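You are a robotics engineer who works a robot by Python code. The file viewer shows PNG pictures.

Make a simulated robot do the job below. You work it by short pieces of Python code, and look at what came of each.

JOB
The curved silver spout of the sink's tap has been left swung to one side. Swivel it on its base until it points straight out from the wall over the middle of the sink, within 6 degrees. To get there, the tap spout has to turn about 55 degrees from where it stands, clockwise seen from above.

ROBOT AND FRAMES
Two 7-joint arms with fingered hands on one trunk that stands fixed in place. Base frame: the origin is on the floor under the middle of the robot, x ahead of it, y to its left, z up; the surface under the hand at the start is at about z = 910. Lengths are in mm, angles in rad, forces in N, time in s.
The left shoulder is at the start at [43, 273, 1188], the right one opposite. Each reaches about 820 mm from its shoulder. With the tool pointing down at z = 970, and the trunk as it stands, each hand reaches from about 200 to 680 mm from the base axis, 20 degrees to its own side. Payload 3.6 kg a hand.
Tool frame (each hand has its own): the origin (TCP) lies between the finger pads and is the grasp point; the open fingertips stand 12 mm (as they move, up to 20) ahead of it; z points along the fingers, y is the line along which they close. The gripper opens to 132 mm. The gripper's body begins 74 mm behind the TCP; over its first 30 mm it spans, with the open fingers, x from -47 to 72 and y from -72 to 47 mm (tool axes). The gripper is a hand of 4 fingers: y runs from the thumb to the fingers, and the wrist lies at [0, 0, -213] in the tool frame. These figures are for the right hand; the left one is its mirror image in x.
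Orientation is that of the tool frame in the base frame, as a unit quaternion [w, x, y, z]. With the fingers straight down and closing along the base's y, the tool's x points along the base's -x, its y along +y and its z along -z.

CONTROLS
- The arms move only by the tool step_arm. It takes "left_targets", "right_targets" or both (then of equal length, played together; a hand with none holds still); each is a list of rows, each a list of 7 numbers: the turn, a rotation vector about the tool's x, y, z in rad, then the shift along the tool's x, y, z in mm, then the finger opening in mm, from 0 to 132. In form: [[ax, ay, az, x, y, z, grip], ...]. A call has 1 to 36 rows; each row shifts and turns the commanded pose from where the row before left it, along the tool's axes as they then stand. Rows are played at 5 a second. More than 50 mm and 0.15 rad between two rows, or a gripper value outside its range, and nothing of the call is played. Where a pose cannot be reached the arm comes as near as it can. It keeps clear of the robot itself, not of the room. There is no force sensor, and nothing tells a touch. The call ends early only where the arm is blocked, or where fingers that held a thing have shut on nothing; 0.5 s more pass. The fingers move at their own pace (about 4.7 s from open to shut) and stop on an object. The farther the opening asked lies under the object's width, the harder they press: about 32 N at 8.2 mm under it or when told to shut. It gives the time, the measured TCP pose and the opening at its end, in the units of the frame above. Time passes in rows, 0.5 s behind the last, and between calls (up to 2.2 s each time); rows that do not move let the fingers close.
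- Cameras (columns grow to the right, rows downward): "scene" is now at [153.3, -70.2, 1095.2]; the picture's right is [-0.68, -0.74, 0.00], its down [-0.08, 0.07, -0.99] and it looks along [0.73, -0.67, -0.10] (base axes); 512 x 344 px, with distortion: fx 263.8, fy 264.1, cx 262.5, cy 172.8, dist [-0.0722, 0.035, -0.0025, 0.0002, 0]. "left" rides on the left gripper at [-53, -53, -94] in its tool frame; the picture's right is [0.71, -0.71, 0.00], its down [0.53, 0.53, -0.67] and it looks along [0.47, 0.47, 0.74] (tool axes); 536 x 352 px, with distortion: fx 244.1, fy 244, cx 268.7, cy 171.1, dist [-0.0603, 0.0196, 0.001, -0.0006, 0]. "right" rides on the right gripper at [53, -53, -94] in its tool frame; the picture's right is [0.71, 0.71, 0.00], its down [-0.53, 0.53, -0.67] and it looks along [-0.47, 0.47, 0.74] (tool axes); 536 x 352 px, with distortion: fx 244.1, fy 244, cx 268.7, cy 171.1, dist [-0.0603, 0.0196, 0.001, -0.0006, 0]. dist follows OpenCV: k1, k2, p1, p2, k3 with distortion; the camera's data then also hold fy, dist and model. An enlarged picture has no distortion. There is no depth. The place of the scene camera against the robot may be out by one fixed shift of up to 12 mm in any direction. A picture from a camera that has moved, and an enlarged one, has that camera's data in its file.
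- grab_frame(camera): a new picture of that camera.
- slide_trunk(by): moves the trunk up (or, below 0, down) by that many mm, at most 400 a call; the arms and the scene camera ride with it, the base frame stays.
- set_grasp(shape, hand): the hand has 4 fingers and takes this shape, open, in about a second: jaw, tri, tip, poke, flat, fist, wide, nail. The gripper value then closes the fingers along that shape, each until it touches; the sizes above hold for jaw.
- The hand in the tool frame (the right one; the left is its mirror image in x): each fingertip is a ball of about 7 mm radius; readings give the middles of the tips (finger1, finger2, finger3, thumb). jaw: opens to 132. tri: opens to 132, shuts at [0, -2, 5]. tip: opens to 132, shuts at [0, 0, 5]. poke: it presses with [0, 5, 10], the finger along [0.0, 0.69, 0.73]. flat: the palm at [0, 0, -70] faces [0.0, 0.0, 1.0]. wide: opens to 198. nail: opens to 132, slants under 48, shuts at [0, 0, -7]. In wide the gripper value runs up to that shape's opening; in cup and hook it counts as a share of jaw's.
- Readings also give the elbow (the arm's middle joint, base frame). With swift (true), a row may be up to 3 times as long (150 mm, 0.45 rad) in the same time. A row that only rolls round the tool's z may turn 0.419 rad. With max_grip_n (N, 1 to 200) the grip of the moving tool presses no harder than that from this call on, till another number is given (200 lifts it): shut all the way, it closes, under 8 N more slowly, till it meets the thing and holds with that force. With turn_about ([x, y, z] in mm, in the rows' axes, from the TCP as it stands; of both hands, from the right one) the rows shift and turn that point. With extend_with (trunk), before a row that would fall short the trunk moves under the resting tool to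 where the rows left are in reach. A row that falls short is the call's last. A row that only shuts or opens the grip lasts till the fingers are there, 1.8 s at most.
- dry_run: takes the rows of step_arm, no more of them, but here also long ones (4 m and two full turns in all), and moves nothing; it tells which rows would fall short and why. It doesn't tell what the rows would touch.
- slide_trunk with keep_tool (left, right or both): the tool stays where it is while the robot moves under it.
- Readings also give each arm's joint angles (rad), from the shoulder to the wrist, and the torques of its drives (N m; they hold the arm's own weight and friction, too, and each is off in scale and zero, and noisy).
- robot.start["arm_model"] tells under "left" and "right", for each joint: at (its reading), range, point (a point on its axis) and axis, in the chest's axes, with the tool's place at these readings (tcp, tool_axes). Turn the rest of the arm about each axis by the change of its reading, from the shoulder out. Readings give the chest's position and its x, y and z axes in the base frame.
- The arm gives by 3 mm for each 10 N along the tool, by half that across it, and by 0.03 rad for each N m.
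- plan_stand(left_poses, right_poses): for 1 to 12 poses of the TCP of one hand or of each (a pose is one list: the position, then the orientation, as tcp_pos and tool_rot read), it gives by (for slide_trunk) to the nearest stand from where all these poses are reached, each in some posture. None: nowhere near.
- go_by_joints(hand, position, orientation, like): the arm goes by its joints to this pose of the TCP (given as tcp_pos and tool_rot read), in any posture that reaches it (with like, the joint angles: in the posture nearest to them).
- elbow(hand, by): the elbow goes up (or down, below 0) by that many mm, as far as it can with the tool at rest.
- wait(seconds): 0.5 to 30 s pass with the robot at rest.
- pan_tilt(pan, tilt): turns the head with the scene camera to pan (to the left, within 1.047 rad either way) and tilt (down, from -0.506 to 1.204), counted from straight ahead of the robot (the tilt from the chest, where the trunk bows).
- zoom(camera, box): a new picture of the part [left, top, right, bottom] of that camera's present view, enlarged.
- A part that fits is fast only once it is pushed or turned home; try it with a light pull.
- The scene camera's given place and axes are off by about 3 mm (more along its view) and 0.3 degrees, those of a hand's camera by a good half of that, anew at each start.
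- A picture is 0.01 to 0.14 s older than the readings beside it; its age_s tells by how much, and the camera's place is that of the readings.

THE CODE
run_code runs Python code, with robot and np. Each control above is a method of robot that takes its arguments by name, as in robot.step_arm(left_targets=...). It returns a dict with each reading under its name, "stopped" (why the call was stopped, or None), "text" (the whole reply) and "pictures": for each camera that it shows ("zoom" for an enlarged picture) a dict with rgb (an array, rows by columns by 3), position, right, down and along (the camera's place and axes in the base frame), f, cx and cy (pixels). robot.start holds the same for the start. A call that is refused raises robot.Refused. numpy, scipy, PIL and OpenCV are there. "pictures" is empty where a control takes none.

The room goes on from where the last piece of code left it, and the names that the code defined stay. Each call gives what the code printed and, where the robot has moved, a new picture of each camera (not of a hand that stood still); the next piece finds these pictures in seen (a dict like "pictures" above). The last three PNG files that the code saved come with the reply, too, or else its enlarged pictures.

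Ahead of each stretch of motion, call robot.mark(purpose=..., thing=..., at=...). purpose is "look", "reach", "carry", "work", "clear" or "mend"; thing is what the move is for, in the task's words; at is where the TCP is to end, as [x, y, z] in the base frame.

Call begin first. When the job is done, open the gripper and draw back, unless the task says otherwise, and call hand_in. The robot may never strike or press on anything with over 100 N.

Request:
begin()

```text
The code runs in /workdir/runs/start0.
clock: 0.0
left_tcp_pos: [354.6, -6.0, 1273.1]
left_tool_rot: [0.0, 0.001, 1.0, 0.001]
left_grip_width: 131.6
left_shape: jaw
left_fingertips: [[-73.2, 0.0, 4.9], [0.3, 73.5, 5.7], [72.3, -0.3, 5.2], [0.1, -72.7, 4.5]]
left_joint angles: [2.143, 0.485, -1.038, 1.299, -1.054, 1.96, -0.105]
left_joint torques: [11.38, 5.56, 4.68, -1.78, 0.0, -0.08, 0.06]
left_elbow: [299.7, 250.8, 1362.1]
right_tcp_pos: [302.0, -401.0, 1348.8]
right_tool_rot: [0.0, 0.001, 1.0, 0.0]
right_grip_width: 131.9
right_shape: jaw
right_fingertips: [[72.2, 0.2, 4.6], [-0.3, 71.9, 5.0], [-71.5, 0.1, 4.6], [0.3, -73.6, 4.5]]
right_joint angles: [0.049, 2.56, 0.394, 1.358, -0.576, 1.984, 1.805]
right_joint torques: [4.95, 6.5, 2.71, -3.0, -0.01, 0.14, 0.03]
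right_elbow: [49.5, -444.2, 1426.0]
trunk travel left (down, up): [-435.0, 241.0]
chest position: [5.9, 0.1, 1157.7]
chest axes: [[0.9997, 0.0, -0.026], [0.0, 1.0, 0.0], [0.026, 0.0, 0.9997]]
head pan, tilt: [-0.742, 0.103]
at 0 s; pictures: scene, right, left
```

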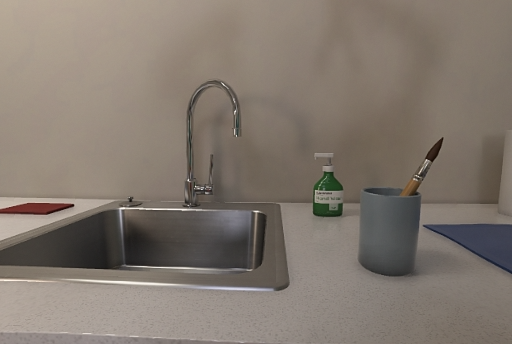

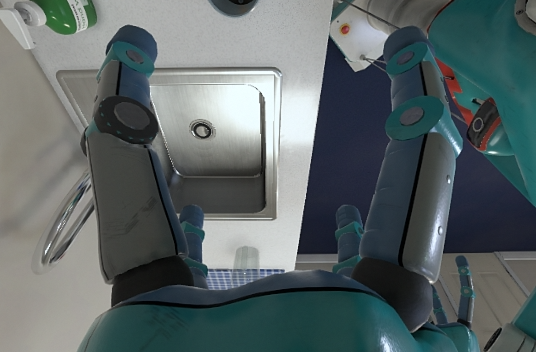

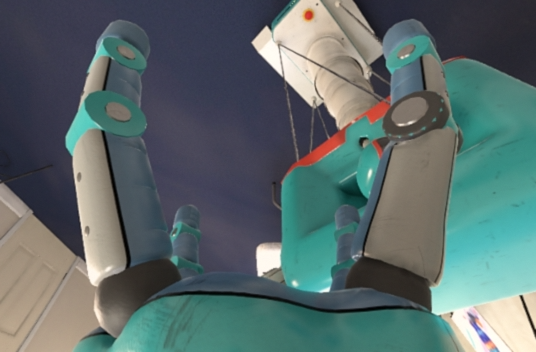

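```python
from PIL import Image
import cv2
S=robot.start
print(S.keys())
for k,p in S['pictures'].items():
    print(k,{a:b for a,b in p.items() if a!='rgb'})
print(S['arm_model'])
def sv(p,n,s=1):
    im=Image.fromarray(p['rgb']); im=im.resize((int(im.width*s),int(im.height*s)),Image.LANCZOS); im.save(n)
sv(S['pictures']['scene'],'a.png',2.5);sv(S['pictures']['right'],'b.png',2.5)
z=robot.zoom(camera='scene',box=[110,65,330,215])
zs=z['pictures']['zoom']
print({a:b for a,b in zs.items() if a!='rgb'},zs['rgb'].shape)
sv(zs,'c.png',1.5)
```

```text
dict_keys(['stopped', 'text', 'clock', 'left_tcp_pos', 'left_tool_rot', 'left_grip_width', 'left_shape', 'left_fingertips', 'left_joint angles', 'left_joint torques', 'left_elbow', 'right_tcp_pos', 'right_tool_rot', 'right_grip_width', 'right_shape', 'right_fingertips', 'right_joint angles', 'right_joint torques', 'right_elbow', 'trunk travel left (down, up)', 'chest position', 'chest axes', 'head pan, tilt', 'pictures', 'arm_model'])
scene {'position': array([ 153.3,  -70.2, 1095.2]), 'right': array([-6.750e-01, -7.378e-01,  4.000e-04]), 'down': array([-0.0768,  0.0697, -0.9946]), 'along': array([ 0.7338, -0.6714, -0.1036]), 'f': 263.8, 'cx': 262.5, 'cy': 172.8, 'fy': 264.1, 'dist': array([-0.0722,  0.035 , -0.0025,  0.0002,  0.    ]), 'model': 'radial', 'age_s': 0.093}
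right {'position': array([ 248.5, -453.5, 1443.5]), 'right': array([-7.061e-01,  7.081e-01,  5.000e-04]), 'down': array([0.527 , 0.525 , 0.6684]), 'along': array([ 0.473 ,  0.4721, -0.7438]), 'f': 244.1, 'cx': 268.7, 'cy': 171.1, 'fy': 244.0, 'dist': array([-0.0603,  0.0196,  0.001 , -0.0006,  0.    ]), 'model': 'radial', 'age_s': 0.104}
left {'position': array([ 408.6,  -59.8, 1366.2]), 'right': array([-7.074e-01, -7.068e-01,  6.000e-04]), 'down': array([-0.5256,  0.5265,  0.6683]), 'along': array([-0.4727,  0.4724, -0.7439]), 'f': 244.1, 'cx': 268.7, 'cy': 171.1, 'fy': 244.0, 'dist': array([-0.0603,  0.0196,  0.001 , -0.0006,  0.    ]), 'model': 'radial', 'age_s': 0.082}
{'left': {'at': [2.14274, 0.48573, -1.03917, 1.29818, -1.05488, 1.96, -0.10437], 'range': [[-1.15192, 2.96706], [-0.40143, 2.56563], [-2.56563, 2.56563], [0.03491, 2.51327], [-2.86234, 2.86234], [-2.00713, 2.00713], [-3.00197, 3.00197]], 'point': [[19.2, 214.6, 1.5], [36.1, 273.5, 31.1], [113.4, 275.3, 83.8], [289.7, 251.5, 213.8], [322.0, 174.8, 262.9], [339.0, -5.4, 337.7], [340.4, -5.4, 282.8]], 'axis': [[0.0002, -0.9554, -0.2955], [-0.5418, -0.2485, 0.803], [-0.826, -0.0192, -0.5633], [0.5457, -0.2769, -0.7909], [-0.0868, 0.9201, -0.3819], [0.9942, 0.1044, 0.0256], [-0.0258, 0.0002, 0.9997]], 'slides': [False, False, False, False, False, False, False], 'tcp': [344.5, -5.5, 124.9], 'tool_axes': [[-0.9997, -0.0002, -0.0258], [-0.0002, 1.0, -0.0002], [0.0258, -0.0002, -0.9997]]}, 'right': {'at': [0.04869, 2.56075, 0.39514, 1.35752, -0.57526, 1.98461, 1.8045], 'range': [[-1.15192, 2.96706], [-0.40143, 2.56563], [-2.56563, 2.56563], [0.03491, 2.51327], [-2.86234, 2.86234], [-2.00713, 2.00713], [-3.00197, 3.00197]], 'point': [[19.2, -214.5, 1.5], [20.2, -282.6, 1.5], [17.2, -333.9, 79.7], [36.8, -444.0,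 269.6], [111.4, -442.3, 331.0], [283.7, -400.9, 414.3], [285.2, -400.9, 359.3]], 'axis': [[-0.0002, -0.9553, 0.2956], [-0.9988, -0.0144, -0.0472], [-0.0315, -0.5489, 0.8353], [-0.4194, 0.7659, 0.4874], [0.88, 0.2111, 0.4254], [-0.2306, 0.973, -0.0059], [0.0264, 0.0002, -0.9997]], 'slides': [False, False, False, False, False, False, False], 'tcp': [289.3, -400.9, 201.5], 'tool_axes': [[-0.9997, 0.0009, -0.0264], [0.0009, 1.0, 0.0002], [0.0264, 0.0002, -0.9997]]}}
{'position': array([ 153.3,  -70.2, 1095.2]), 'right': array([-6.750e-01, -7.378e-01,  4.000e-04]), 'down': array([-0.0768,  0.0697, -0.9946]), 'along': array([ 0.7338, -0.6714, -0.1036]), 'f': 593.6, 'cx': 355.3, 'cy': 247.9, 'age_s': 0.093} (346, 512, 3)
at 0 s; pictures: a.png, b.png, c.png
```

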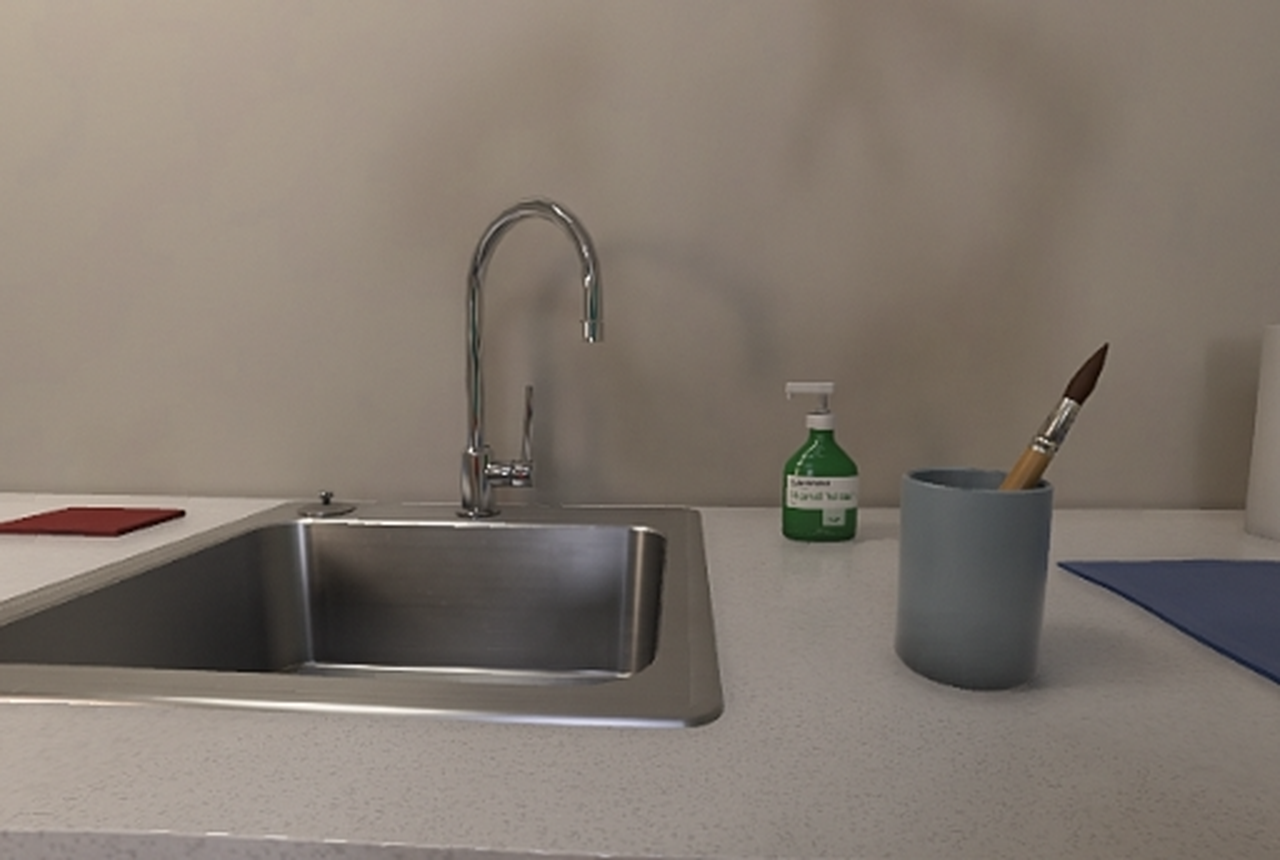

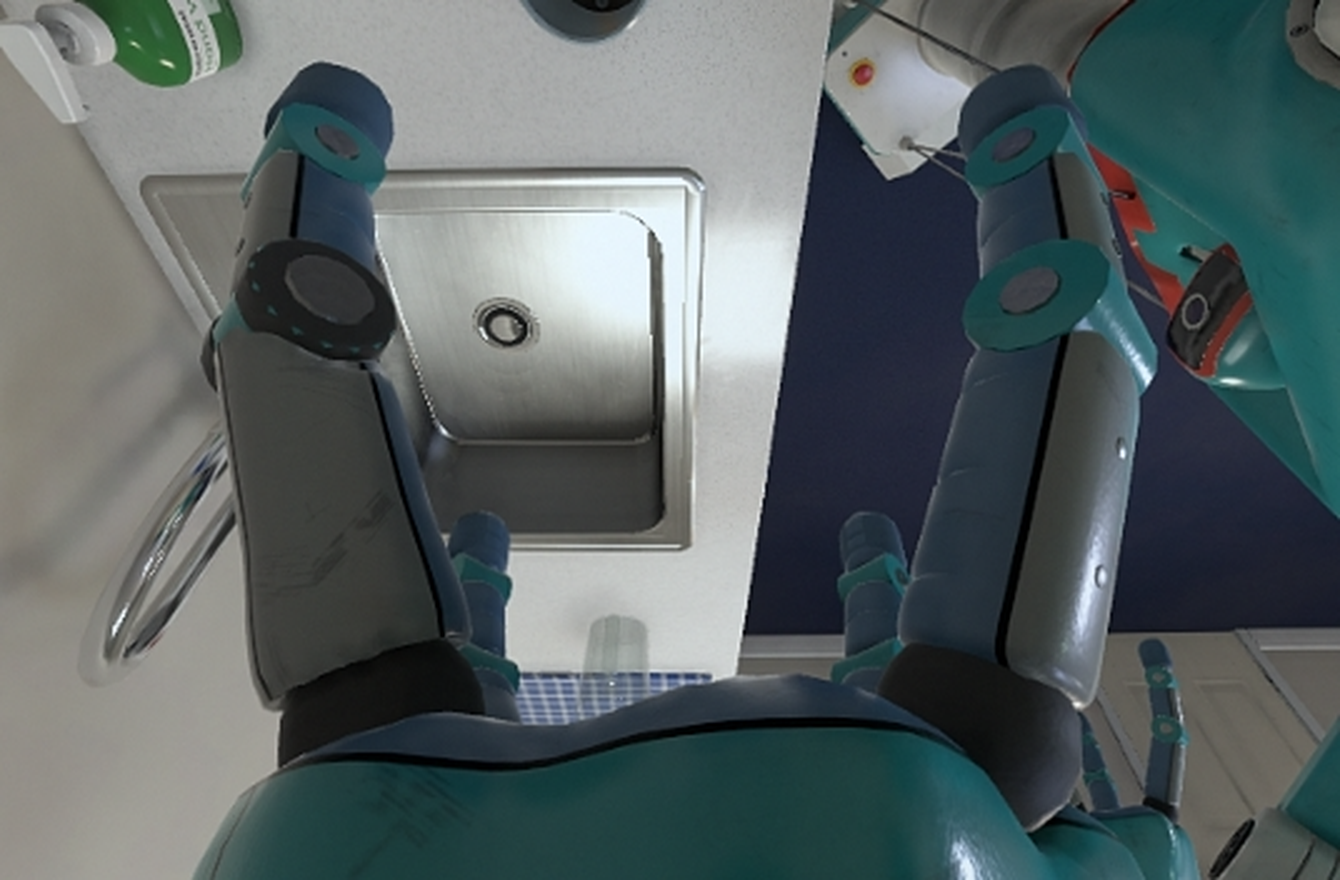

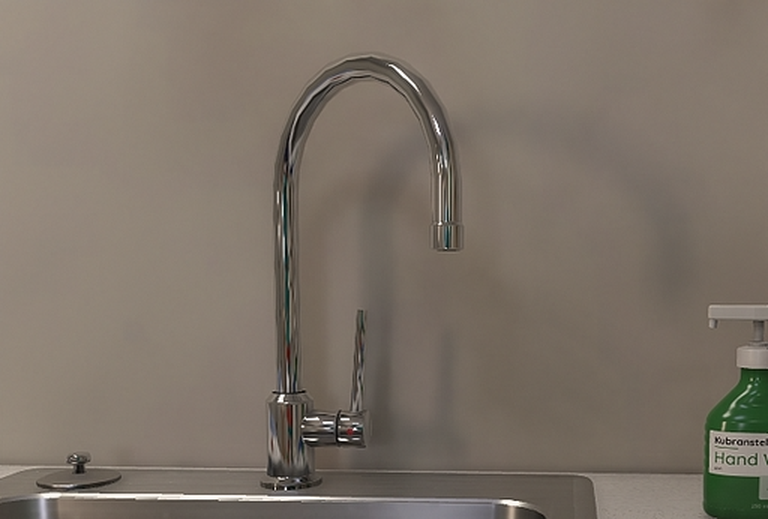

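```python
def ray(p,u,v):
    fx=p['f'];fy=p.get('fy',fx)
    K=np.array([[fx,0,p['cx']],[0,fy,p['cy']],[0,0,1]])
    d=p.get('dist',np.zeros(5))
    x,y=cv2.undistortPointsIter(np.array([[[u,v]]],float),K,np.array(d,float),None,None,(3,50,1e-9))[0,0]
    r=p['right']*x+p['down']*y+p['along'];return r/np.linalg.norm(r)
def onz(p,u,v,z=910):
    r=ray(p,u,v);return p['position']+r*(z-p['position'][2])/r[2]
def proj(p,X):
    X=np.atleast_2d(X)-p['position'];c=np.c_[X@p['right'],X@p['down'],X@p['along']]
    fx=p['f'];fy=p.get('fy',fx)
    K=np.array([[fx,0,p['cx']],[0,fy,p['cy']],[0,0,1]])
    return cv2.projectPoints(c,np.zeros(3),np.zeros(3),K,np.array(p.get('dist',np.zeros(5)),float))[0][:,0]
def tri(obs):
    A=np.zeros((3,3));b=np.zeros(3)
    for p,u,v in obs:
        r=ray(p,u,v);M=np.eye(3)-np.outer(r,r);A+=M;b+=M@p['position']
    X=np.linalg.solve(A,b)
    return X,[np.linalg.norm(np.cross(X-p['position'],ray(p,u,v))).round(1) for p,u,v in obs]
np.set_printoptions(precision=3,suppress=True)
s0=S['pictures']['scene'];r0=S['pictures']['right']
def un(u,v,s): return ((u+.5)/s-.5,(v+.5)/s-.5)
for n,uv in dict(wallL=(5,492),wallR=(1240,510),edgeL=(5,829),edgeR=(590,852),sinkFL=(5,705),sinkFR=(690,727),sinkR1=(722,705),sinkR2=(700,512),sinkBL=(292,502),base=(478,514),sinkL1=(5,600)).items():
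    print(n,onz(s0,*un(*uv,2.5)))
for n,uv in dict(e1=(835,5),e2=(738,670),sinkFR=(706,170),sinkFL=(693,550),sinkBR=(138,175),w1=(80,135),w2=(195,330)).items():
    print(n,onz(r0,*un(*uv,2.5)))
z1=robot.zoom(camera='scene',box=[170,72,270,144])['pictures']['zoom'];sv(z1,'a.png',2)
z2=robot.zoom(camera='scene',box=[150,146,250,214])['pictures']['zoom'];sv(z2,'b.png',2)
z3=robot.zoom(camera='right',box=[0,140,200,290])['pictures']['zoom'];sv(z3,'c.png',2)
for z in(z1,z2,z3):print({a:b for a,b in z.items() if a!='rgb'},z['rgb'].shape)
```

```text
wallL [1471.448   16.804  910.   ]
wallR [  239.404 -1166.87    910.   ]
edgeL [504.568 -37.505 910.   ]
edgeR [ 338.365 -204.816  910.   ]
sinkFL [637.309 -29.491 910.   ]
sinkFR [ 375.322 -296.425  910.   ]
sinkR1 [ 379.135 -325.156  910.   ]
sinkR2 [ 717.837 -660.241  910.   ]
sinkBL [1124.069 -286.611  910.   ]
base [ 894.116 -446.066  910.   ]
sinkL1 [859.784 -16.962 910.   ]
e1 [ 205.348 -326.715  910.   ]
e2 [927.556 395.212 910.   ]
sinkFR [ 356.022 -305.255  910.   ]
sinkFL [733.035  71.538 910.   ]
sinkBR [ 706.654 -660.877  910.   ]
w1 [ 704.141 -706.148  910.   ]
w2 [ 843.537 -570.316  910.   ]
{'position': array([ 153.3,  -70.2, 1095.2]), 'right': array([-0.675, -0.738,  0.   ]), 'down': array([-0.077,  0.07 , -0.995]), 'along': array([ 0.734, -0.671, -0.104]), 'f': 1244.3, 'cx': 459.7, 'cy': 481.3, 'age_s': 0.093} (346, 512, 3)
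{'position': array([ 153.3,  -70.2, 1095.2]), 'right': array([-0.675, -0.738,  0.   ]), 'down': array([-0.077,  0.07 , -0.995]), 'along': array([ 0.734, -0.671, -0.104]), 'f': 1323.4, 'cx': 573.7, 'cy': 135.2, 'age_s': 0.093} (346, 512, 3)
{'position': array([ 248.5, -453.5, 1443.5]), 'right': array([-0.706,  0.708,  0.001]), 'down': array([0.527, 0.525, 0.668]), 'along': array([ 0.473,  0.472, -0.744]), 'f': 546.0, 'cx': 650.0, 'cy': 73.4, 'age_s': 0.104} (351, 536, 3)
at 0 s; pictures: a.png, b.png, c.png
```

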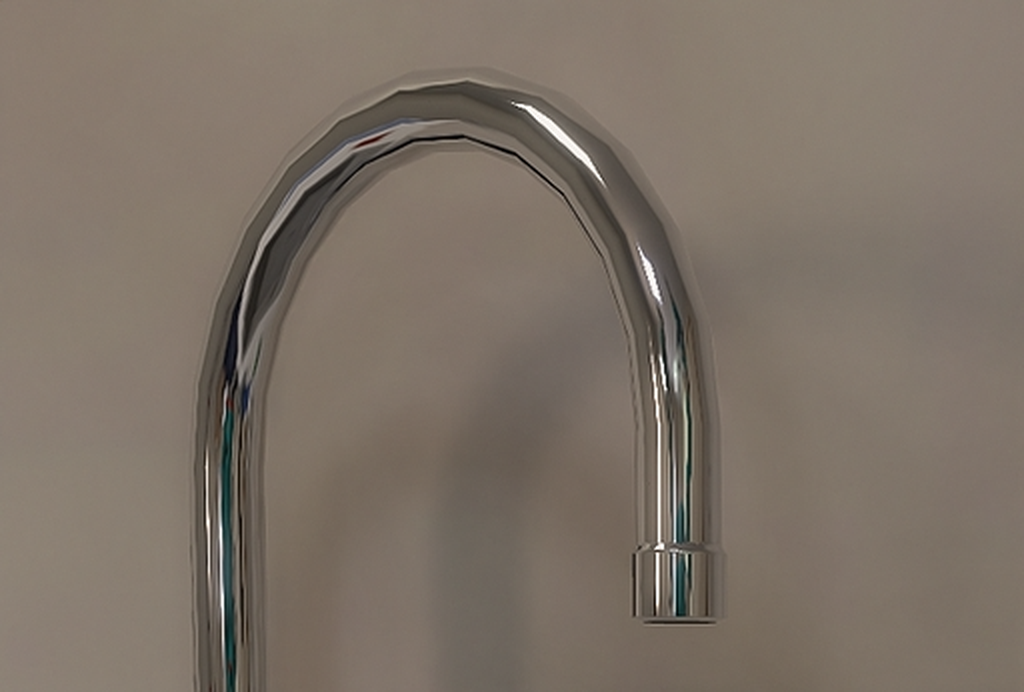

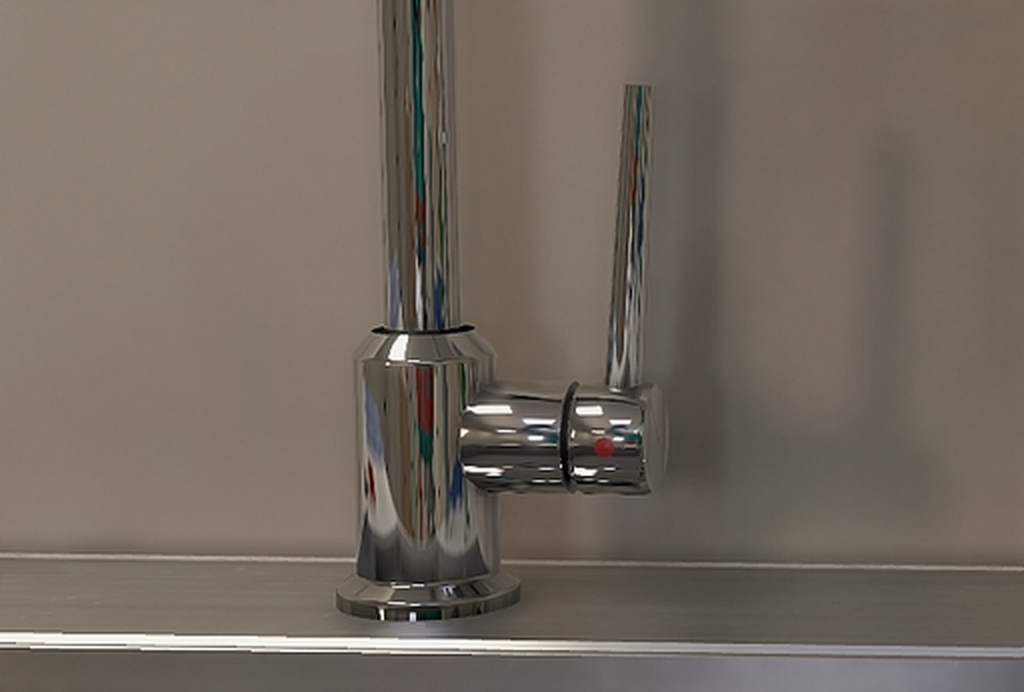

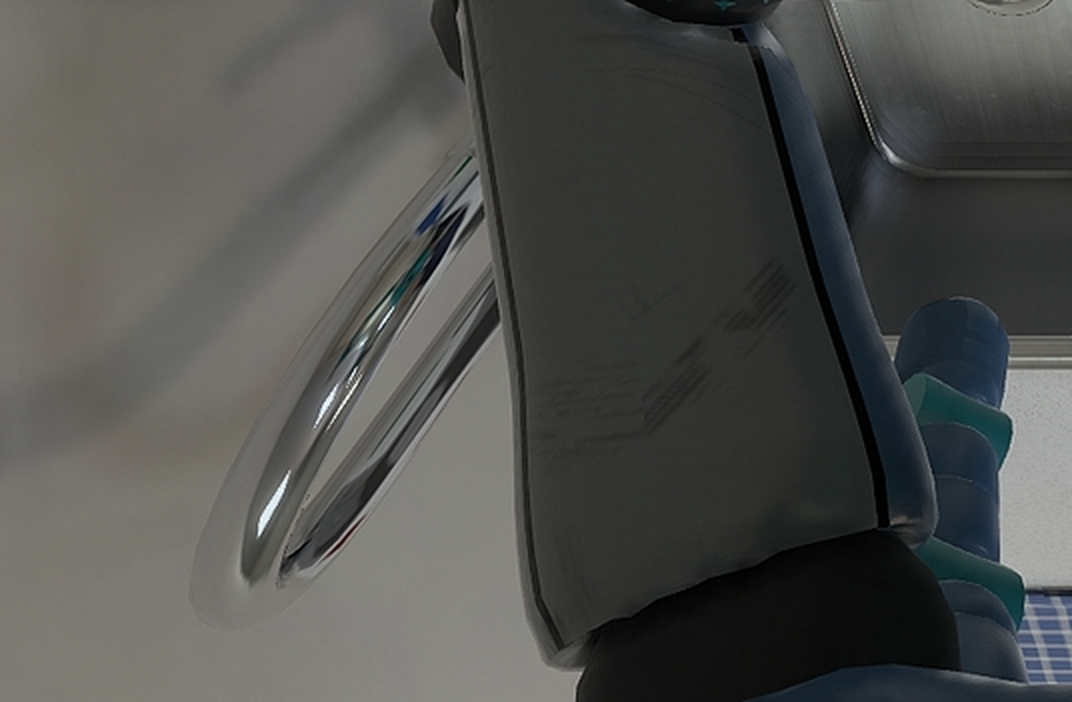

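```python
z4=robot.zoom(camera='scene',box=[170,190,340,304])['pictures']['zoom'];sv(z4,'a.png',2)
z5=robot.zoom(camera='right',box=[30,0,350,230])['pictures']['zoom'];sv(z5,'b.png',2)
z6=robot.zoom(camera='scene',box=[0,190,230,344])['pictures']['zoom'];sv(z6,'c.png',2)
```

```text
at 0 s; pictures: a.png, b.png, c.png
```

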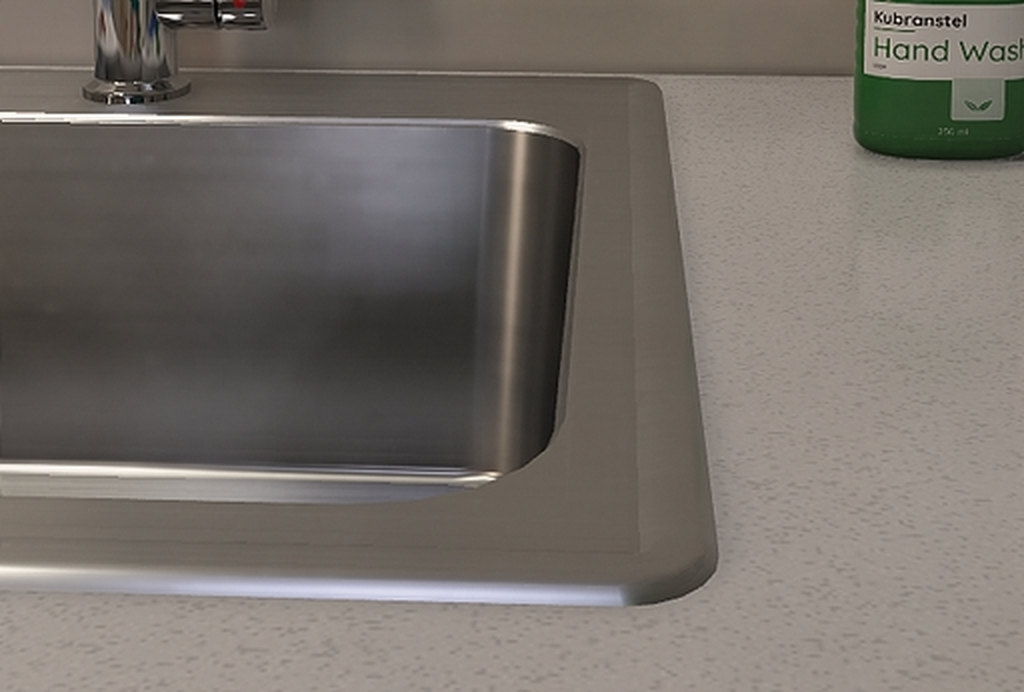

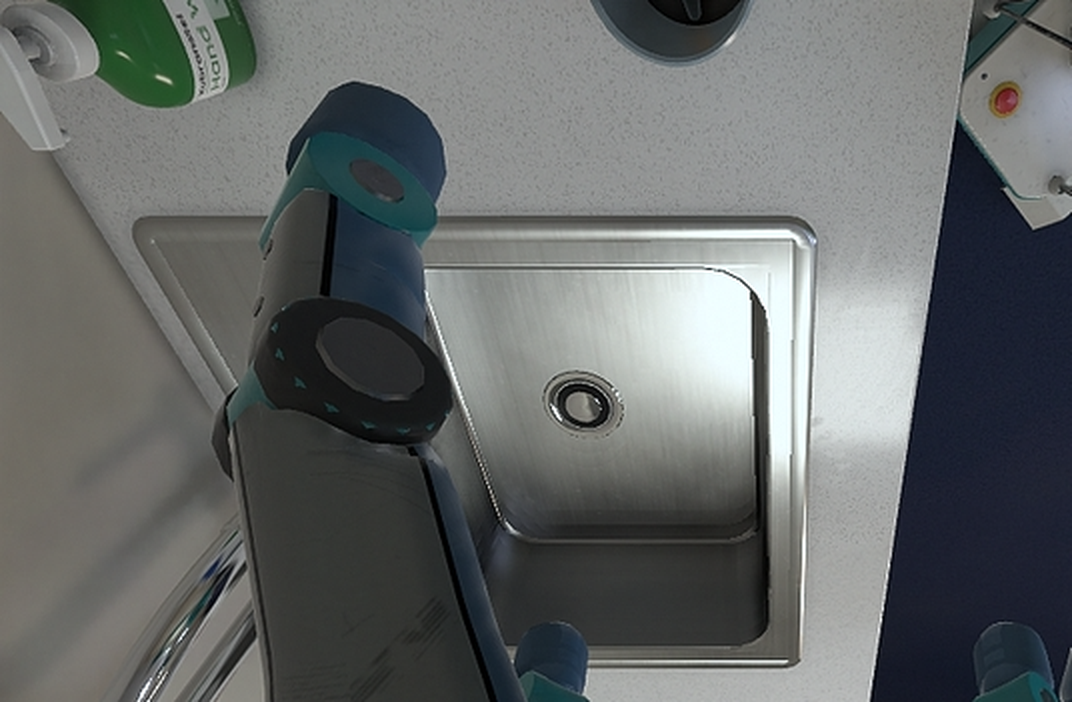

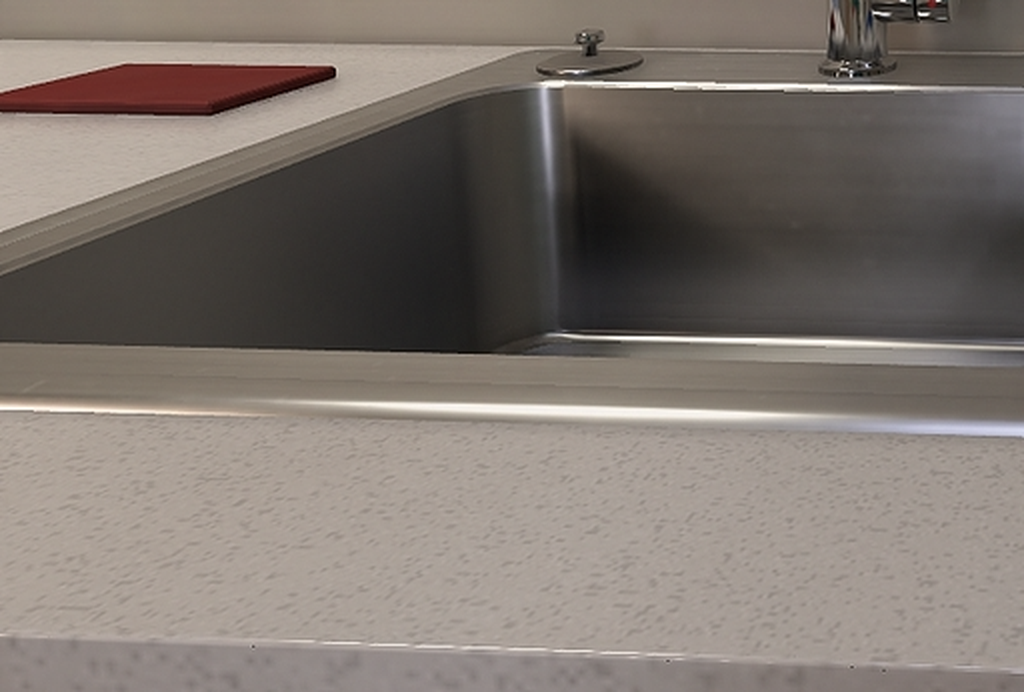

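```python
from scipy.optimize import least_squares
from scipy.spatial.transform import Rotation as Rot
sil_s=[(191,600),(191,470),(196,385),(213,305),(241,231),(282,164),(333,111),(395,77),(467,66),(539,84),(604,131),(660,199),(699,281),(718,369),(722,455),(722,530),(268,600),(267,470),(270,385),(283,322),(304,266),(335,213),(373,175),(416,153),(462,149),(510,162),(555,198),(596,255),(622,322),(635,395),(637,460),(638,530)]
sil_s2=[(376,10),(457,10),(384,315),(463,315)]
sil_r=[(455,148),(400,207),(340,280),(283,360),(235,450),(203,530),(189,590),(200,622),(232,631),(280,610),(335,565),(400,478),(497,340),(483,232),(420,313),(360,405),(315,485),(492,265),(420,350),(350,445)]
def ob(p,pts,cam,s=2): return [(cam,p['position'],ray(p,*un(u,v,s))) for u,v in pts]
sil=ob(z1,sil_s,'s')+ob(z2,sil_s2,'s')+ob(z3,sil_r,'r')
lines={'front':ob(z4,[(5,591),(620,606)],'s')+ob(z6,[(5,411),(1020,437)],'s')+ob(z5,[(818,250),(802,655)],'r'),
'edge':ob(z6,[(5,635),(1020,671)],'s')+ob(z5,[(972,5),(871,698)],'r'),
'wall':ob(z6,[(5,39),(500,46)],'s')+ob(z4,[(850,76)],'s')+ob(z5,[(55,160),(212,412)],'r'),
'right':ob(z4,[(718,550),(664,95)],'s')+ob(z5,[(160,216),(790,216)],'r'),
'left':ob(z6,[(3,232),(515,53)],'s')+ob(z5,[(595,667),(785,667)],'r')}
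basept=ob(z2,[(428,594)],'s')[0]
def center(bx,by,phi,R,zc,n=200,zt=1110):
    e=np.array([np.cos(phi),np.sin(phi),0]);B=np.array([bx,by,0.]);Z=np.array([0,0,1.])
    t=np.linspace(0,np.pi,n)
    return np.vstack([B+np.outer(np.linspace(960,zc,n),Z),B+np.outer(R*(1-np.cos(t)),e)+np.outer(zc+R*np.sin(t),Z),B+2*R*e+np.outer(np.linspace(zc,zt,n//2),Z)])
def corr(o,x):
    c,P,r=o
    if c=='s': return P+x[13:16],Rot.from_rotvec(x[16:19]).apply(r)
    return P+x[19:22],Rot.from_rotvec(x[22:25]).apply(r)
def res(x):
    C=center(*x[:5]);out=[]
    for o in sil:
        P,r=corr(o,x);out.append((np.linalg.norm(np.cross(C-P,r),axis=1).min()-x[5])/0.8)
    a=x[6];zt=x[7];t=np.array([np.cos(a),np.sin(a),0]);n=np.array([-t[1],t[0],0])
    for i,(k,L) in enumerate(lines.items()):
        d,m=(t,n) if i<3 else (n,t)
        Q=m*x[8+i]+[0,0,zt]
        for o in L:
            P,r=corr(o,x);w=np.cross(r,d);out.append((Q-P)@w/np.linalg.norm(w)/1.0)
    P,r=corr(basept,x);out+=list(np.cross(np.array([x[0],x[1],zt+6])-P,r)/2.5)
    out+=list(x[13:16]/6)+list(x[16:19]/0.004)+list(x[19:22]/1.5)+list(x[22:25]/0.0025)+[(zt-910)/5]
    return np.array(out)
x0=np.r_[885,-441,np.radians(190),95,1170,12,np.pi/4,910,-470,-378,-997,35,568,np.zeros(12)]
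F=least_squares(res,x0,x_scale='jac');x=F.x
sd=np.sqrt(np.diag(np.linalg.inv(F.jac.T@F.jac)))
print(x,sd,np.degrees(x[[2,6]]),F.fun.round(1),sep='\n')
t=np.array([np.cos(x[6]),np.sin(x[6])]);print('base along wall',x[:2]@t,'sink middle',x[11:13].mean())
print('cup',onz(s0,*un(968,670,2.5)))
```

```text
[ 863.843 -440.592    3.32    93.533 1166.295   11.199    0.787  913.358
 -467.351 -378.138 -992.774   31.351  567.334   -2.659   -2.783   -0.227
   -0.003    0.003   -0.003    0.176    0.175   -0.254   -0.      -0.
    0.001]
[5.648 2.061 0.004 0.987 2.372 0.14  0.002 3.821 2.03  2.101 4.906 2.607
 6.285 2.333 3.4   2.933 0.002 0.001 0.003 1.46  1.468 1.475 0.002 0.002
 0.002]
[190.212  45.066]
[ 0.3 -0.9 -1.2 -1.4 -1.3 -1.1 -0.6 -0.6 -0.6 -1.  -1.8 -0.9  0.1  0.2
  0.3  0.2  0.2  0.9 -0.1 -0.9 -1.5 -2.3 -2.3 -1.6 -0.2  0.3  0.8  0.2
 -0.3 -0.5 -0.7 -0.8  0.3  0.1  0.2 -0.2 -0.1  1.2  1.6  2.4  1.2  0.
  0.2  0.8  0.2 -1.6  1.2  0.7  1.8  3.2  1.8  1.1  0.5 -2.1  2.1  1.9
  0.1 -0.2  0.4  0.   0.8 -0.9  0.   0.1 -0.6  0.5  0.3  0.6  0.2  0.2
 -0.5  0.2  0.6 -0.  -0.7 -1.  -1.7  0.9  0.6  0.5  0.8  0.3 -0.4 -0.5
 -0.  -0.9  0.7 -0.8  0.1  0.1 -0.2 -0.  -0.1  0.4  0.7]
base along wall 298.22364418777835 sink middle 299.3423675960275
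cup [ 302.739 -464.708  910.   ]
at 0 s; pictures: none, as the robot has not moved
```

```python
def q2R(q): return Rot.from_quat([q[1],q[2],q[3],q[0]])
def R2q(R): q=R.as_quat();return [q[3],q[0],q[1],q[2]]
def gpose(B,R,zc,phi,th,back=0):
    e=np.array([np.cos(phi),np.sin(phi),0]);Z=np.array([0,0,1.])
    n=e*np.cos(th)+Z*np.sin(th)
    P=np.array([B[0],B[1],zc])+R*e+(R+back)*n
    z=-n;y=np.cross(Z,-e);xx=np.cross(y,z)
    return P,Rot.from_matrix(np.c_[xx,y,z])
def rows(start,poses,grips):
    P,R=start;out=[]
    for (P2,R2),g in zip(poses,np.broadcast_to(grips,len(poses))):
        out.append([*(R.inv()*R2).as_rotvec(),*R.inv().apply(P2-P),float(g)]);P,R=P2,R2
    return [[float(a) for a in r] for r in out]
def ease(n): 
    t=np.arange(1,n+1)/n;return t*t*(3-2*t)
def line(a,b,n):
    rv=(a[1].inv()*b[1]).as_rotvec()
    return [(a[0]+(b[0]-a[0])*s,a[1]*Rot.from_rotvec(rv*s)) for s in ease(n)]
cur=(np.array(S['right_tcp_pos']),q2R(S['right_tool_rot']))
B=x[:2];Ra=x[3];zc=x[4];phi0=x[2];phi1=x[6]+np.pi/2
for thd in (20,25,30,35):
    th=np.radians(thd)
    pre=gpose(B,Ra,zc,phi0,th,70);g=gpose(B,Ra,zc,phi0,th,0)
    ps=line(cur,pre,14)+line(pre,g,4)+[gpose(B,Ra,zc,phi0+(phi1-phi0-0.05)*s,th,-5) for s in ease(12)]
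    d=robot.dry_run(right_targets=rows(cur,ps,70));print(thd,pre[0],ps[-1][0],d['text'])
print(d.keys())
print('brush tip',[ (s0['position']+ray(s0,*un(1107,343,2.5))*k) for k in (400,440,480)])
```

```text
20 [ 620.555 -484.422 1222.227] [ 745.129 -309.674 1196.575] right hand would fall short: row 21, 24, 25, 26, 27, 28, 29, 30 (row 21: joint 2 at its end (1 is at the shoulder); short by 11.0 mm and 0.07 rad; another posture of the arm reaches the last pose; with extend_with the robot looks for a place from which the rows are in reach)
right fingertips at the last pose, as now bent (base frame): [[730.0, -294.0, 1130.0], [800.0, -264.0, 1198.0], [763.0, -331.0, 1265.0], [693.0, -362.0, 1197.0]]
25 [ 625.928 -483.454 1235.407] [ 747.114 -311.864 1203.711] right hand would fall short: row 23, 24, 25, 26, 27, 28, 29 (row 23: joint 1, 2 at its end (1 is at the shoulder); short by 16.0 mm and 0.087 rad; another posture of the arm reaches the last pose; with extend_with the robot looks for a place from which the rows are in reach)
right fingertips at the last pose, as now bent (base frame): [[728.0, -292.0, 1139.0], [802.0, -266.0, 1205.0], [769.0, -337.0, 1270.0], [694.0, -364.0, 1205.0]]
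30 [ 632.411 -482.286 1248.062] [ 749.51  -314.505 1210.562] right hand would fall short: row 18, 22, 23, 24, 25, 26, 27, 28, 29 (row 18: joint 1, 2 at its end (1 is at the shoulder); short by 6.0 mm and 0.0 rad; another posture of the arm reaches the last pose; with extend_with the robot looks for a place from which the rows are in reach)
right fingertips at the last pose, as now bent (base frame): [[727.0, -291.0, 1148.0], [804.0, -269.0, 1211.0], [775.0, -344.0, 1273.0], [697.0, -366.0, 1211.0]]
35 [ 639.955 -480.927 1260.094] [ 752.298 -317.58  1217.076] right hand would fall short: row 17, 18, 23, 24, 25, 26, 27, 28, 29 (row 17: joint 1, 2 at its end (1 is at the shoulder); short by 19.0 mm and 0.0 rad; the last pose is in reach with the trunk moved by 100.0 mm; with extend_with the robot looks for a place from which the rows are in reach)
right fingertips at the last pose, as now bent (base frame): [[726.0, -289.0, 1158.0], [807.0, -272.0, 1217.0], [781.0, -351.0, 1276.0], [699.0, -369.0, 1217.0]]
dict_keys(['stopped', 'text', 'right hand would fall short', 'right fingertips at the last pose, as now bent (base frame)', 'pictures'])
brush tip [array([ 241.582, -460.177, 1106.361]), array([ 250.41 , -499.174, 1107.477]), array([ 259.238, -538.172, 1108.593])]
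at 0 s; pictures: scene
```

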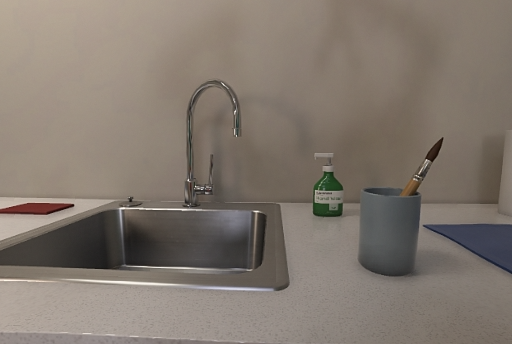

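```python
M=S['arm_model']['right'];CP=np.array(S['chest position']);CA=np.array(S['chest axes']).T
lo,hi=np.array(M['range']).T
def fk(q):
    R=np.eye(3);T=np.zeros(3);pts=[]
    for i in range(7):
        p=np.array(M['point'][i]);pts.append(R@p+T)
        Ri=Rot.from_rotvec(np.array(M['axis'][i])*(q[i]-M['at'][i])).as_matrix()
        T=R@(p-Ri@p)+T;R=R@Ri
    return CP+CA@(R@M['tcp']+T),Rot.from_matrix(CA@R@np.array(M['tool_axes']).T),np.array(pts)@CA.T+CP
q0=np.array(S['right_joint angles']);print(fk(q0)[0],fk(q0)[2])
def ik(pose,qs,ez=None):
    def f(q):
        P,R,pts=fk(q)
        return np.r_[P-pose[0],300*(R.inv()*pose[1]).as_rotvec(),0.5*(q-qs),0 if ez is None else 0.1*(pts[3,2]-ez)]
    r=least_squares(f,np.clip(qs,lo+.02,hi-.02),bounds=(lo+.01,hi-.01));return r.x,np.linalg.norm(r.fun[:6])
th=np.radians(25)
pre=gpose(B,Ra,zc,phi0,th,70)
rng=np.random.default_rng(0)
for ez in (1200,1260,1320,1370):
    sols=[]
    for k in range(12):
        q,e=ik(pre,q0 if k==0 else rng.uniform(lo,hi),ez)
        if e<1 and not any(np.abs(q-s).max()<.2 for s in sols): sols.append(q)
    for q in sols:
        print(ez,q,fk(q)[2][3].round())
        qq=q
        for s in (0,.5,1):
            qq,e=ik(gpose(B,Ra,zc,phi0+(phi1-phi0)*s,th,-4),qq);print('      ',s,qq,round(e,1),fk(qq)[2][3].round())
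```

```text
[ 300.446 -401.244 1351.333] [[  25.133 -214.4   1158.7  ]
 [  26.139 -282.5   1158.674]
 [  25.156 -333.859 1236.89 ]
 [  49.659 -444.124 1426.131]
 [ 125.877 -442.504 1485.52 ]
 [ 300.371 -401.254 1564.215]
 [ 300.443 -401.252 1509.193]]
1200 [-1.142  2.27   1.24   1.291 -1.038  0.488  1.462] [ 148. -528. 1299.]
       0 [-1.142  2.556  0.946  0.975 -0.377  0.396  1.002] 0.7 [ 214. -474. 1303.]
       0.5 [-1.142  2.556  1.248  1.425 -2.146  0.78   2.887] 36.4 [ 214. -469. 1310.]
       1 [-1.142  2.556  1.391  1.5   -2.148  1.131  2.992] 167.1 [ 213. -467. 1314.]
1200 [ 1.653  0.212  1.424  1.485 -0.391 -1.746 -2.723] [ 358. -269. 1200.]
       0 [ 1.615  0.228  1.455  1.231 -0.356 -1.504 -2.673] 0.0 [ 359. -277. 1189.]
       0.5 [ 1.623 -0.195  1.308  1.47  -0.775 -1.111 -2.141] 0.0 [ 332. -152. 1156.]
       1 [ 1.613 -0.091  0.909  0.774 -1.408 -1.156 -0.927] 0.0 [ 342. -174. 1171.]
1200 [ 1.043  1.445 -0.504  1.461 -1.668  0.892  1.683] [ 179. -560. 1200.]
       0 [ 1.159  1.232 -0.591  1.214 -1.751  0.858  1.577] 0.0 [ 236. -526. 1181.]
       0.5 [ 1.282  1.003 -0.692  1.457 -2.563  1.291  2.468] 0.0 [ 291. -472. 1174.]
       1 [ 1.621  0.511 -0.938  0.774 -2.852  1.512  2.78 ] 0.0 [ 356. -307. 1215.]
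1200 [ 1.044  1.445 -0.505  1.461  1.474 -0.892 -1.458] [ 179. -560. 1200.]
       0 [ 1.159  1.232 -0.592  1.214  1.391 -0.857 -1.564] 0.0 [ 236. -526. 1181.]
       0.5 [ 1.282  1.003 -0.692  1.457  0.578 -1.291 -0.673] 0.0 [ 291. -472. 1174.]
       1 [ 1.614  0.505 -0.912  0.773  0.265 -1.514 -0.372] 0.0 [ 356. -306. 1212.]
1260 [-1.142  2.271  1.24   1.29  -1.037  0.489  1.462] [ 148. -528. 1299.]
       0 [-1.142  2.556  0.946  0.975 -0.377  0.396  1.002] 0.7 [ 214. -474. 1303.]
       0.5 [-1.142  2.556  1.248  1.425 -2.146  0.78   2.887] 36.4 [ 214. -469. 1310.]
       1 [-1.142  2.556  1.391  1.5   -2.148  1.131  2.992] 167.1 [ 213. -467. 1314.]
1260 [ 1.476  1.603 -1.186  1.481 -1.423  0.643  1.676] [ 157. -558. 1260.]
       0 [ 1.465  1.38  -1.204  1.228 -1.428  0.605  1.586] 0.0 [ 219. -530. 1241.]
       0.5 [ 1.558  1.159 -1.202  1.468 -2.365  1.113  2.704] 0.0 [ 272. -483. 1243.]
       1 [ 1.746  0.572 -1.327  0.779 -2.514  1.444  2.919] 0.0 [ 350. -312. 1248.]
1260 [ 1.461  1.601 -1.166  1.481  1.712 -0.649 -1.464] [ 157. -558. 1259.]
       0 [ 1.455  1.378 -1.185  1.228  1.704 -0.612 -1.554] 0.0 [ 219. -530. 1240.]
       0.5 [ 1.549  1.156 -1.186  1.468  0.772 -1.119 -0.443] 0.0 [ 273. -483. 1241.]
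       1 [ 1.742  0.57  -1.315  0.778  0.618 -1.447 -0.227] 0.0 [ 350. -312. 1247.]
1260 [1.869 0.211 1.71  1.485 2.488 1.623 0.204] [ 348. -250. 1260.]
       0 [1.796 0.234 1.752 1.231 2.54  1.409 0.284] 0.0 [ 353. -264. 1238.]
       0.5 [ 1.85  -0.213  1.67   1.472  2.235  0.94   0.821] 0.0 [ 322. -130. 1211.]
       1 [ 1.688 -0.136  1.156  0.778  1.524  1.063  2.207] 0.0 [ 337. -159. 1185.]
1320 [-0.912  2.314  0.898  1.298 -0.777  0.411  1.323] [ 147. -516. 1320.]
       0 [-1.142  2.556  0.946  0.975 -0.377  0.396  1.002] 0.7 [ 214. -474. 1303.]
       0.5 [-1.142  2.556  1.248  1.425 -2.146  0.78   2.887] 36.4 [ 214. -469. 1310.]
       1 [-1.142  2.556  1.391  1.5   -2.148  1.131  2.992] 167.1 [ 213. -467. 1314.]
1320 [-0.922  2.312  0.914  1.298  2.35  -0.414 -1.809] [ 147. -517. 1319.]
       0 [-1.142  2.556  0.947  0.975  2.764 -0.396 -2.139] 0.7 [ 214. -474. 1303.]
       0.5 [-0.839  2.556  0.526  1.415  2.852  0.088 -1.866] 127.8 [ 187. -467. 1345.]
       1 [-1.012  2.556  0.674  1.431  2.852  0.322 -1.8  ] 279.1 [ 204. -472. 1320.]
1320 [ 2.161  1.585 -2.107  1.478 -1.084  0.413  1.526] [ 147. -538. 1320.]
       0 [ 1.914  1.378 -1.95   1.228 -0.922  0.368  1.375] 0.0 [ 213. -511. 1303.]
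       0.5 [ 1.952  1.174 -1.833  1.47  -2.202  0.886  2.937] 0.0 [ 257. -463. 1317.]
       1 [ 1.833  0.583 -1.575  0.78  -2.306  1.38   2.992] 0.0 [ 345. -308. 1268.]
1320 [2.078 0.275 1.991 1.481 2.252 1.45  0.027] [ 326. -250. 1320.]
       0 [1.967 0.295 2.043 1.227 2.309 1.273 0.125] 0.0 [ 340. -266. 1288.]
       0.5 [ 2.069 -0.154  2.027  1.468  2.124  0.749  0.645] 0.0 [ 308. -128. 1269.]
       1 [ 1.761 -0.159  1.371  0.78   1.339  0.984  2.219] 0.0 [ 332. -150. 1199.]
1320 [-0.605  2.531  0.27   1.315 -2.852 -0.338 -2.575] [ 155. -469. 1370.]
       0 [-0.978  2.556  0.623  1.115 -2.852 -0.297 -2.657] 22.9 [ 201. -471. 1325.]
       0.5 [-1.039  2.556  1.017  1.55  -2.4    0.713 -2.992] 59.2 [ 207. -467. 1323.]
       1 [-1.142  2.556  1.319  1.615 -2.3    1.15  -2.992] 163.2 [ 213. -468. 1312.]
1370 [-0.608  2.521  0.287  1.316  0.24   0.334  0.604] [ 154. -471. 1369.]
       0 [-1.142  2.556  0.946  0.975 -0.377  0.396  1.002] 0.7 [ 214. -474. 1303.]
       0.5 [-1.142  2.556  1.248  1.425 -2.146  0.78   2.887] 36.4 [ 214. -469. 1310.]
       1 [-1.142  2.556  1.391  1.5   -2.148  1.131  2.992] 167.1 [ 213. -467. 1314.]
1370 [ 2.317  0.448  2.34   1.473 -1.174 -1.166  2.992] [ 284. -279. 1388.]
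       0 [ 2.224  0.524  2.556  1.257 -1.205 -0.948  2.992] 7.7 [ 300. -306. 1364.]
       0.5 [ 2.325  0.055  2.556  1.57  -0.674 -0.467  2.992] 33.8 [ 285. -158. 1350.]
       1 [ 2.128 -0.007  2.556  0.77   0.014  0.713  2.662] 0.0 [ 315. -157. 1290.]
1370 [ 2.252  0.388  2.24   1.475  2.049  1.255 -0.103] [ 298. -267. 1370.]
       0 [2.104 0.396 2.302 1.221 2.103 1.119 0.004] 0.0 [ 322. -281. 1329.]
       0.5 [ 2.245 -0.03   2.348  1.46   2.041  0.548  0.46 ] 0.0 [ 294. -144. 1324.]
       1 [ 1.819 -0.166  1.537  0.781  1.189  0.926  2.242] 0.0 [ 329. -145. 1211.]
1370 [ 2.444  1.476 -2.556  1.464  2.52  -0.287 -1.936] [ 148. -515. 1357.]
       0 [ 2.09   1.318 -2.273  1.221  2.659 -0.287 -2.063] 0.0 [ 215. -494. 1329.]
       0.5 [ 2.091  1.134 -2.064  1.466  0.993 -0.791 -0.117] 0.0 [ 253. -448. 1342.]
       1 [ 1.978  0.549 -1.996  0.777  1.186 -1.24  -0.06 ] 0.0 [ 336. -290. 1299.]
at 0 s; pictures: none, as the robot has not moved
```

```python
qA,e=ik(pre,np.array([1.476,1.603,-1.186,1.481,-1.423,0.643,1.676]),1260)
for s in np.linspace(0,1,9):
    P,R,pts=fk(q0+(qA-q0)*s);print(P.round(),R.as_matrix()[:,2].round(2),pts[3].round(),pts[5].round())
for thd in (20,25,30):
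    qq=qA
    for s in np.linspace(0,1.04,8):
        qq,e=ik(gpose(B,Ra,zc,phi0+(phi1-phi0)*s,np.radians(thd),-4),qq,1245);print(thd,round(s,2),qq,round(e,1),fk(qq)[2][3].round())
    qq,e=ik(gpose(B,Ra,zc,phi1,np.radians(thd),110),qq,1245);print('back',qq,e,fk(qq)[2][[3,5]].round())
```

```text
[ 300. -401. 1351.] [ 0.  0. -1.] [  50. -444. 1426.] [ 300. -401. 1564.]
[ 319. -465. 1346.] [ 0.22  0.04 -0.98] [  25. -479. 1403.] [ 272. -475. 1553.]
[ 341. -524. 1330.] [ 0.4   0.06 -0.92] [  12. -510. 1374.] [ 257. -538. 1525.]
[ 372. -571. 1305.] [ 0.53  0.07 -0.84] [  12. -537. 1342.] [ 259. -585. 1484.]
[ 413. -599. 1276.] [ 0.64  0.06 -0.77] [  25. -557. 1310.] [ 278. -613. 1440.]
[ 464. -605. 1250.] [ 0.72  0.07 -0.69] [  49. -570. 1284.] [ 311. -619. 1397.]
[ 520. -587. 1232.] [ 0.79  0.08 -0.61] [  82. -575. 1265.] [ 353. -603. 1362.]
[ 577. -545. 1227.] [ 0.85  0.11 -0.52] [ 119. -571. 1257.] [ 397. -568. 1338.]
[ 626. -483. 1235.] [ 0.89  0.16 -0.42] [ 157. -558. 1260.] [ 436. -518. 1325.]
20 0.0 [ 1.482  1.433 -1.329  1.312 -1.416  0.415  1.634] 0.0 [ 205. -538. 1245.]
20 0.15 [ 1.483  1.416 -1.291  1.472 -2.034  0.537  2.3  ] 0.0 [ 210. -535. 1245.]
20 0.3 [ 1.51   1.349 -1.281  1.555 -2.323  0.758  2.635] 0.0 [ 227. -523. 1245.]
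20 0.45 [ 1.549  1.241 -1.288  1.565 -2.457  0.987  2.812] 0.0 [ 254. -501. 1245.]
20 0.59 [ 1.594  1.103 -1.304  1.502 -2.526  1.188  2.918] 0.0 [ 284. -468. 1245.]
20 0.74 [ 1.64   0.944 -1.328  1.364 -2.563  1.344  2.985] 0.0 [ 313. -426. 1245.]
20 0.89 [ 1.658  0.755 -1.298  1.137 -2.62   1.457  2.992] 0.1 [ 338. -373. 1237.]
20 1.04 [ 1.726  0.521 -1.354  0.754 -2.611  1.456  2.992] 0.1 [ 353. -299. 1237.]
back [ 1.693  0.586 -1.114  1.234 -2.74   1.868  2.992] 0.09085405939449914 [[ 350. -321. 1239.]
 [ 521.  -98. 1309.]]
25 0.0 [ 1.49   1.385 -1.245  1.229 -1.406  0.591  1.582] 0.0 [ 218. -530. 1245.]
25 0.15 [ 1.49   1.372 -1.213  1.39  -1.87   0.67   2.108] 0.0 [ 221. -527. 1245.]
25 0.3 [ 1.514  1.309 -1.204  1.473 -2.157  0.843  2.449] 0.0 [ 237. -515. 1245.]
25 0.45 [ 1.551  1.206 -1.21   1.483 -2.32   1.04   2.655] 0.0 [ 262. -493. 1245.]
25 0.59 [ 1.593  1.074 -1.224  1.421 -2.418  1.22   2.784] 0.0 [ 290. -461. 1245.]
25 0.74 [ 1.638  0.918 -1.243  1.283 -2.483  1.362  2.866] 0.0 [ 317. -419. 1245.]
25 0.89 [ 1.688  0.737 -1.267  1.05  -2.527  1.448  2.908] 0.0 [ 339. -365. 1245.]
25 1.04 [ 1.76   0.486 -1.317  0.627 -2.532  1.427  2.896] 0.0 [ 352. -285. 1245.]
back [ 1.712  0.56  -1.014  1.13  -2.724  1.858  2.893] 0.0013145022024799026 [[ 350. -312. 1245.]
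 [ 530. -108. 1342.]]
30 0.0 [ 1.504  1.319 -1.16   1.122 -1.425  0.767  1.536] 0.0 [ 234. -518. 1245.]
30 0.15 [ 1.503  1.312 -1.137  1.287 -1.778  0.815  1.97 ] 0.0 [ 236. -516. 1245.]
30 0.3 [ 1.524  1.255 -1.13   1.37  -2.038  0.948  2.292] 0.0 [ 250. -505. 1245.]
30 0.45 [ 1.557  1.158 -1.134  1.381 -2.211  1.11   2.509] 0.0 [ 272. -483. 1245.]
30 0.59 [ 1.596  1.031 -1.144  1.319 -2.33   1.266  2.653] 0.0 [ 297. -451. 1245.]
30 0.74 [ 1.64   0.879 -1.155  1.178 -2.421  1.39   2.743] 0.0 [ 322. -409. 1245.]
30 0.89 [ 1.689  0.694 -1.158  0.934 -2.501  1.461  2.784] 0.0 [ 342. -353. 1245.]
30 1.04 [ 1.763  0.377 -0.995  0.383 -2.722  1.393  2.707] 0.0 [ 351. -253. 1245.]
back [ 1.714  0.496 -0.831  0.991 -2.808  1.857  2.747] 0.0017701226017960538 [[ 352. -295. 1245.]
 [ 542. -120. 1375.]]
at 0 s; pictures: none, as the robot has not moved
```

```python
robot.mark(purpose='reach',thing='tap spout',at=[float(a) for a in gpose(B,Ra,zc,phi0,th,0)[0]])
r=robot.set_grasp(shape='tip',hand='right');print(r['text'])
r=robot.go_by_joints(hand='right',position=[float(a) for a in pre[0]],orientation=[float(a) for a in R2q(pre[1])],like=[float(a) for a in qA]);print(r['text'])
```

```text
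clock: 0.9
left_tcp_pos: [354.3, -5.6, 1272.1]
left_tool_rot: [-0.001, 0.001, 1.0, 0.001]
left_grip_width: 131.6
left_shape: jaw
left_fingertips: [[-73.2, 0.0, 4.9], [0.3, 73.5, 5.7], [72.3, -0.3, 5.2], [0.1, -72.7, 4.5]]
left_joint angles: [2.142, 0.485, -1.038, 1.3, -1.054, 1.96, -0.103]
left_joint torques: [11.3, 6.03, 4.65, -1.8, 0.04, -0.08, 0.0]
left_elbow: [299.7, 250.8, 1362.1]
right_tcp_pos: [301.4, -401.4, 1348.8]
right_tool_rot: [-0.001, 0.001, 1.0, 0.0]
right_grip_width: 132.0
right_shape: tip
right_fingertips: [[94.3, 0.6, -8.5], [-0.3, 71.9, 5.0], [-93.9, -0.1, -8.1], [0.3, -73.6, 4.5]]
right_joint angles: [0.051, 2.559, 0.394, 1.36, -0.576, 1.984, 1.806]
right_joint torques: [4.96, 6.51, 2.69, -3.22, -0.01, 0.12, 0.04]
right_elbow: [51.9, -442.8, 1426.8]
trunk travel left (down, up): [-435.0, 241.0]
chest position: [5.9, 0.1, 1157.7]
chest axes: [[0.9997, 0.0, -0.026], [0.0, 1.0, 0.0], [0.026, 0.0, 0.9997]]
head pan, tilt: [-0.742, 0.103]
clock: 4.3
left_tcp_pos: [354.5, -5.6, 1272.2]
left_tool_rot: [-0.001, 0.001, 1.0, 0.001]
left_grip_width: 131.6
left_shape: jaw
left_fingertips: [[-73.2, 0.0, 4.9], [0.3, 73.5, 5.7], [72.3, -0.3, 5.2], [0.1, -72.7, 4.5]]
left_joint angles: [2.143, 0.485, -1.038, 1.295, -1.054, 1.962, -0.105]
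left_joint torques: [11.32, 5.67, 4.26, -1.73, 0.02, -0.06, 0.0]
left_elbow: [301.6, 251.5, 1361.7]
right_tcp_pos: [627.5, -484.3, 1233.3]
right_tool_rot: [0.534, -0.074, 0.841, 0.048]
right_grip_width: 131.9
right_shape: tip
right_fingertips: [[95.7, 0.3, -8.8], [-0.3, 71.9, 5.0], [-96.3, 0.1, -8.8], [0.3, -73.6, 4.5]]
right_joint angles: [1.499, 1.606, -1.213, 1.48, -1.412, 0.639, 1.672]
right_joint torques: [9.74, 4.65, 6.01, -0.53, 0.01, -0.54, -0.01]
right_elbow: [156.8, -557.1, 1263.3]
trunk travel left (down, up): [-435.0, 241.0]
chest position: [6.1, -1.1, 1157.6]
chest axes: [[0.9997, -0.0002, -0.0263], [0.0002, 1.0, 0.0002], [0.0263, -0.0002, 0.9997]]
head pan, tilt: [-0.742, 0.103]
at 4 s; pictures: scene, right
```

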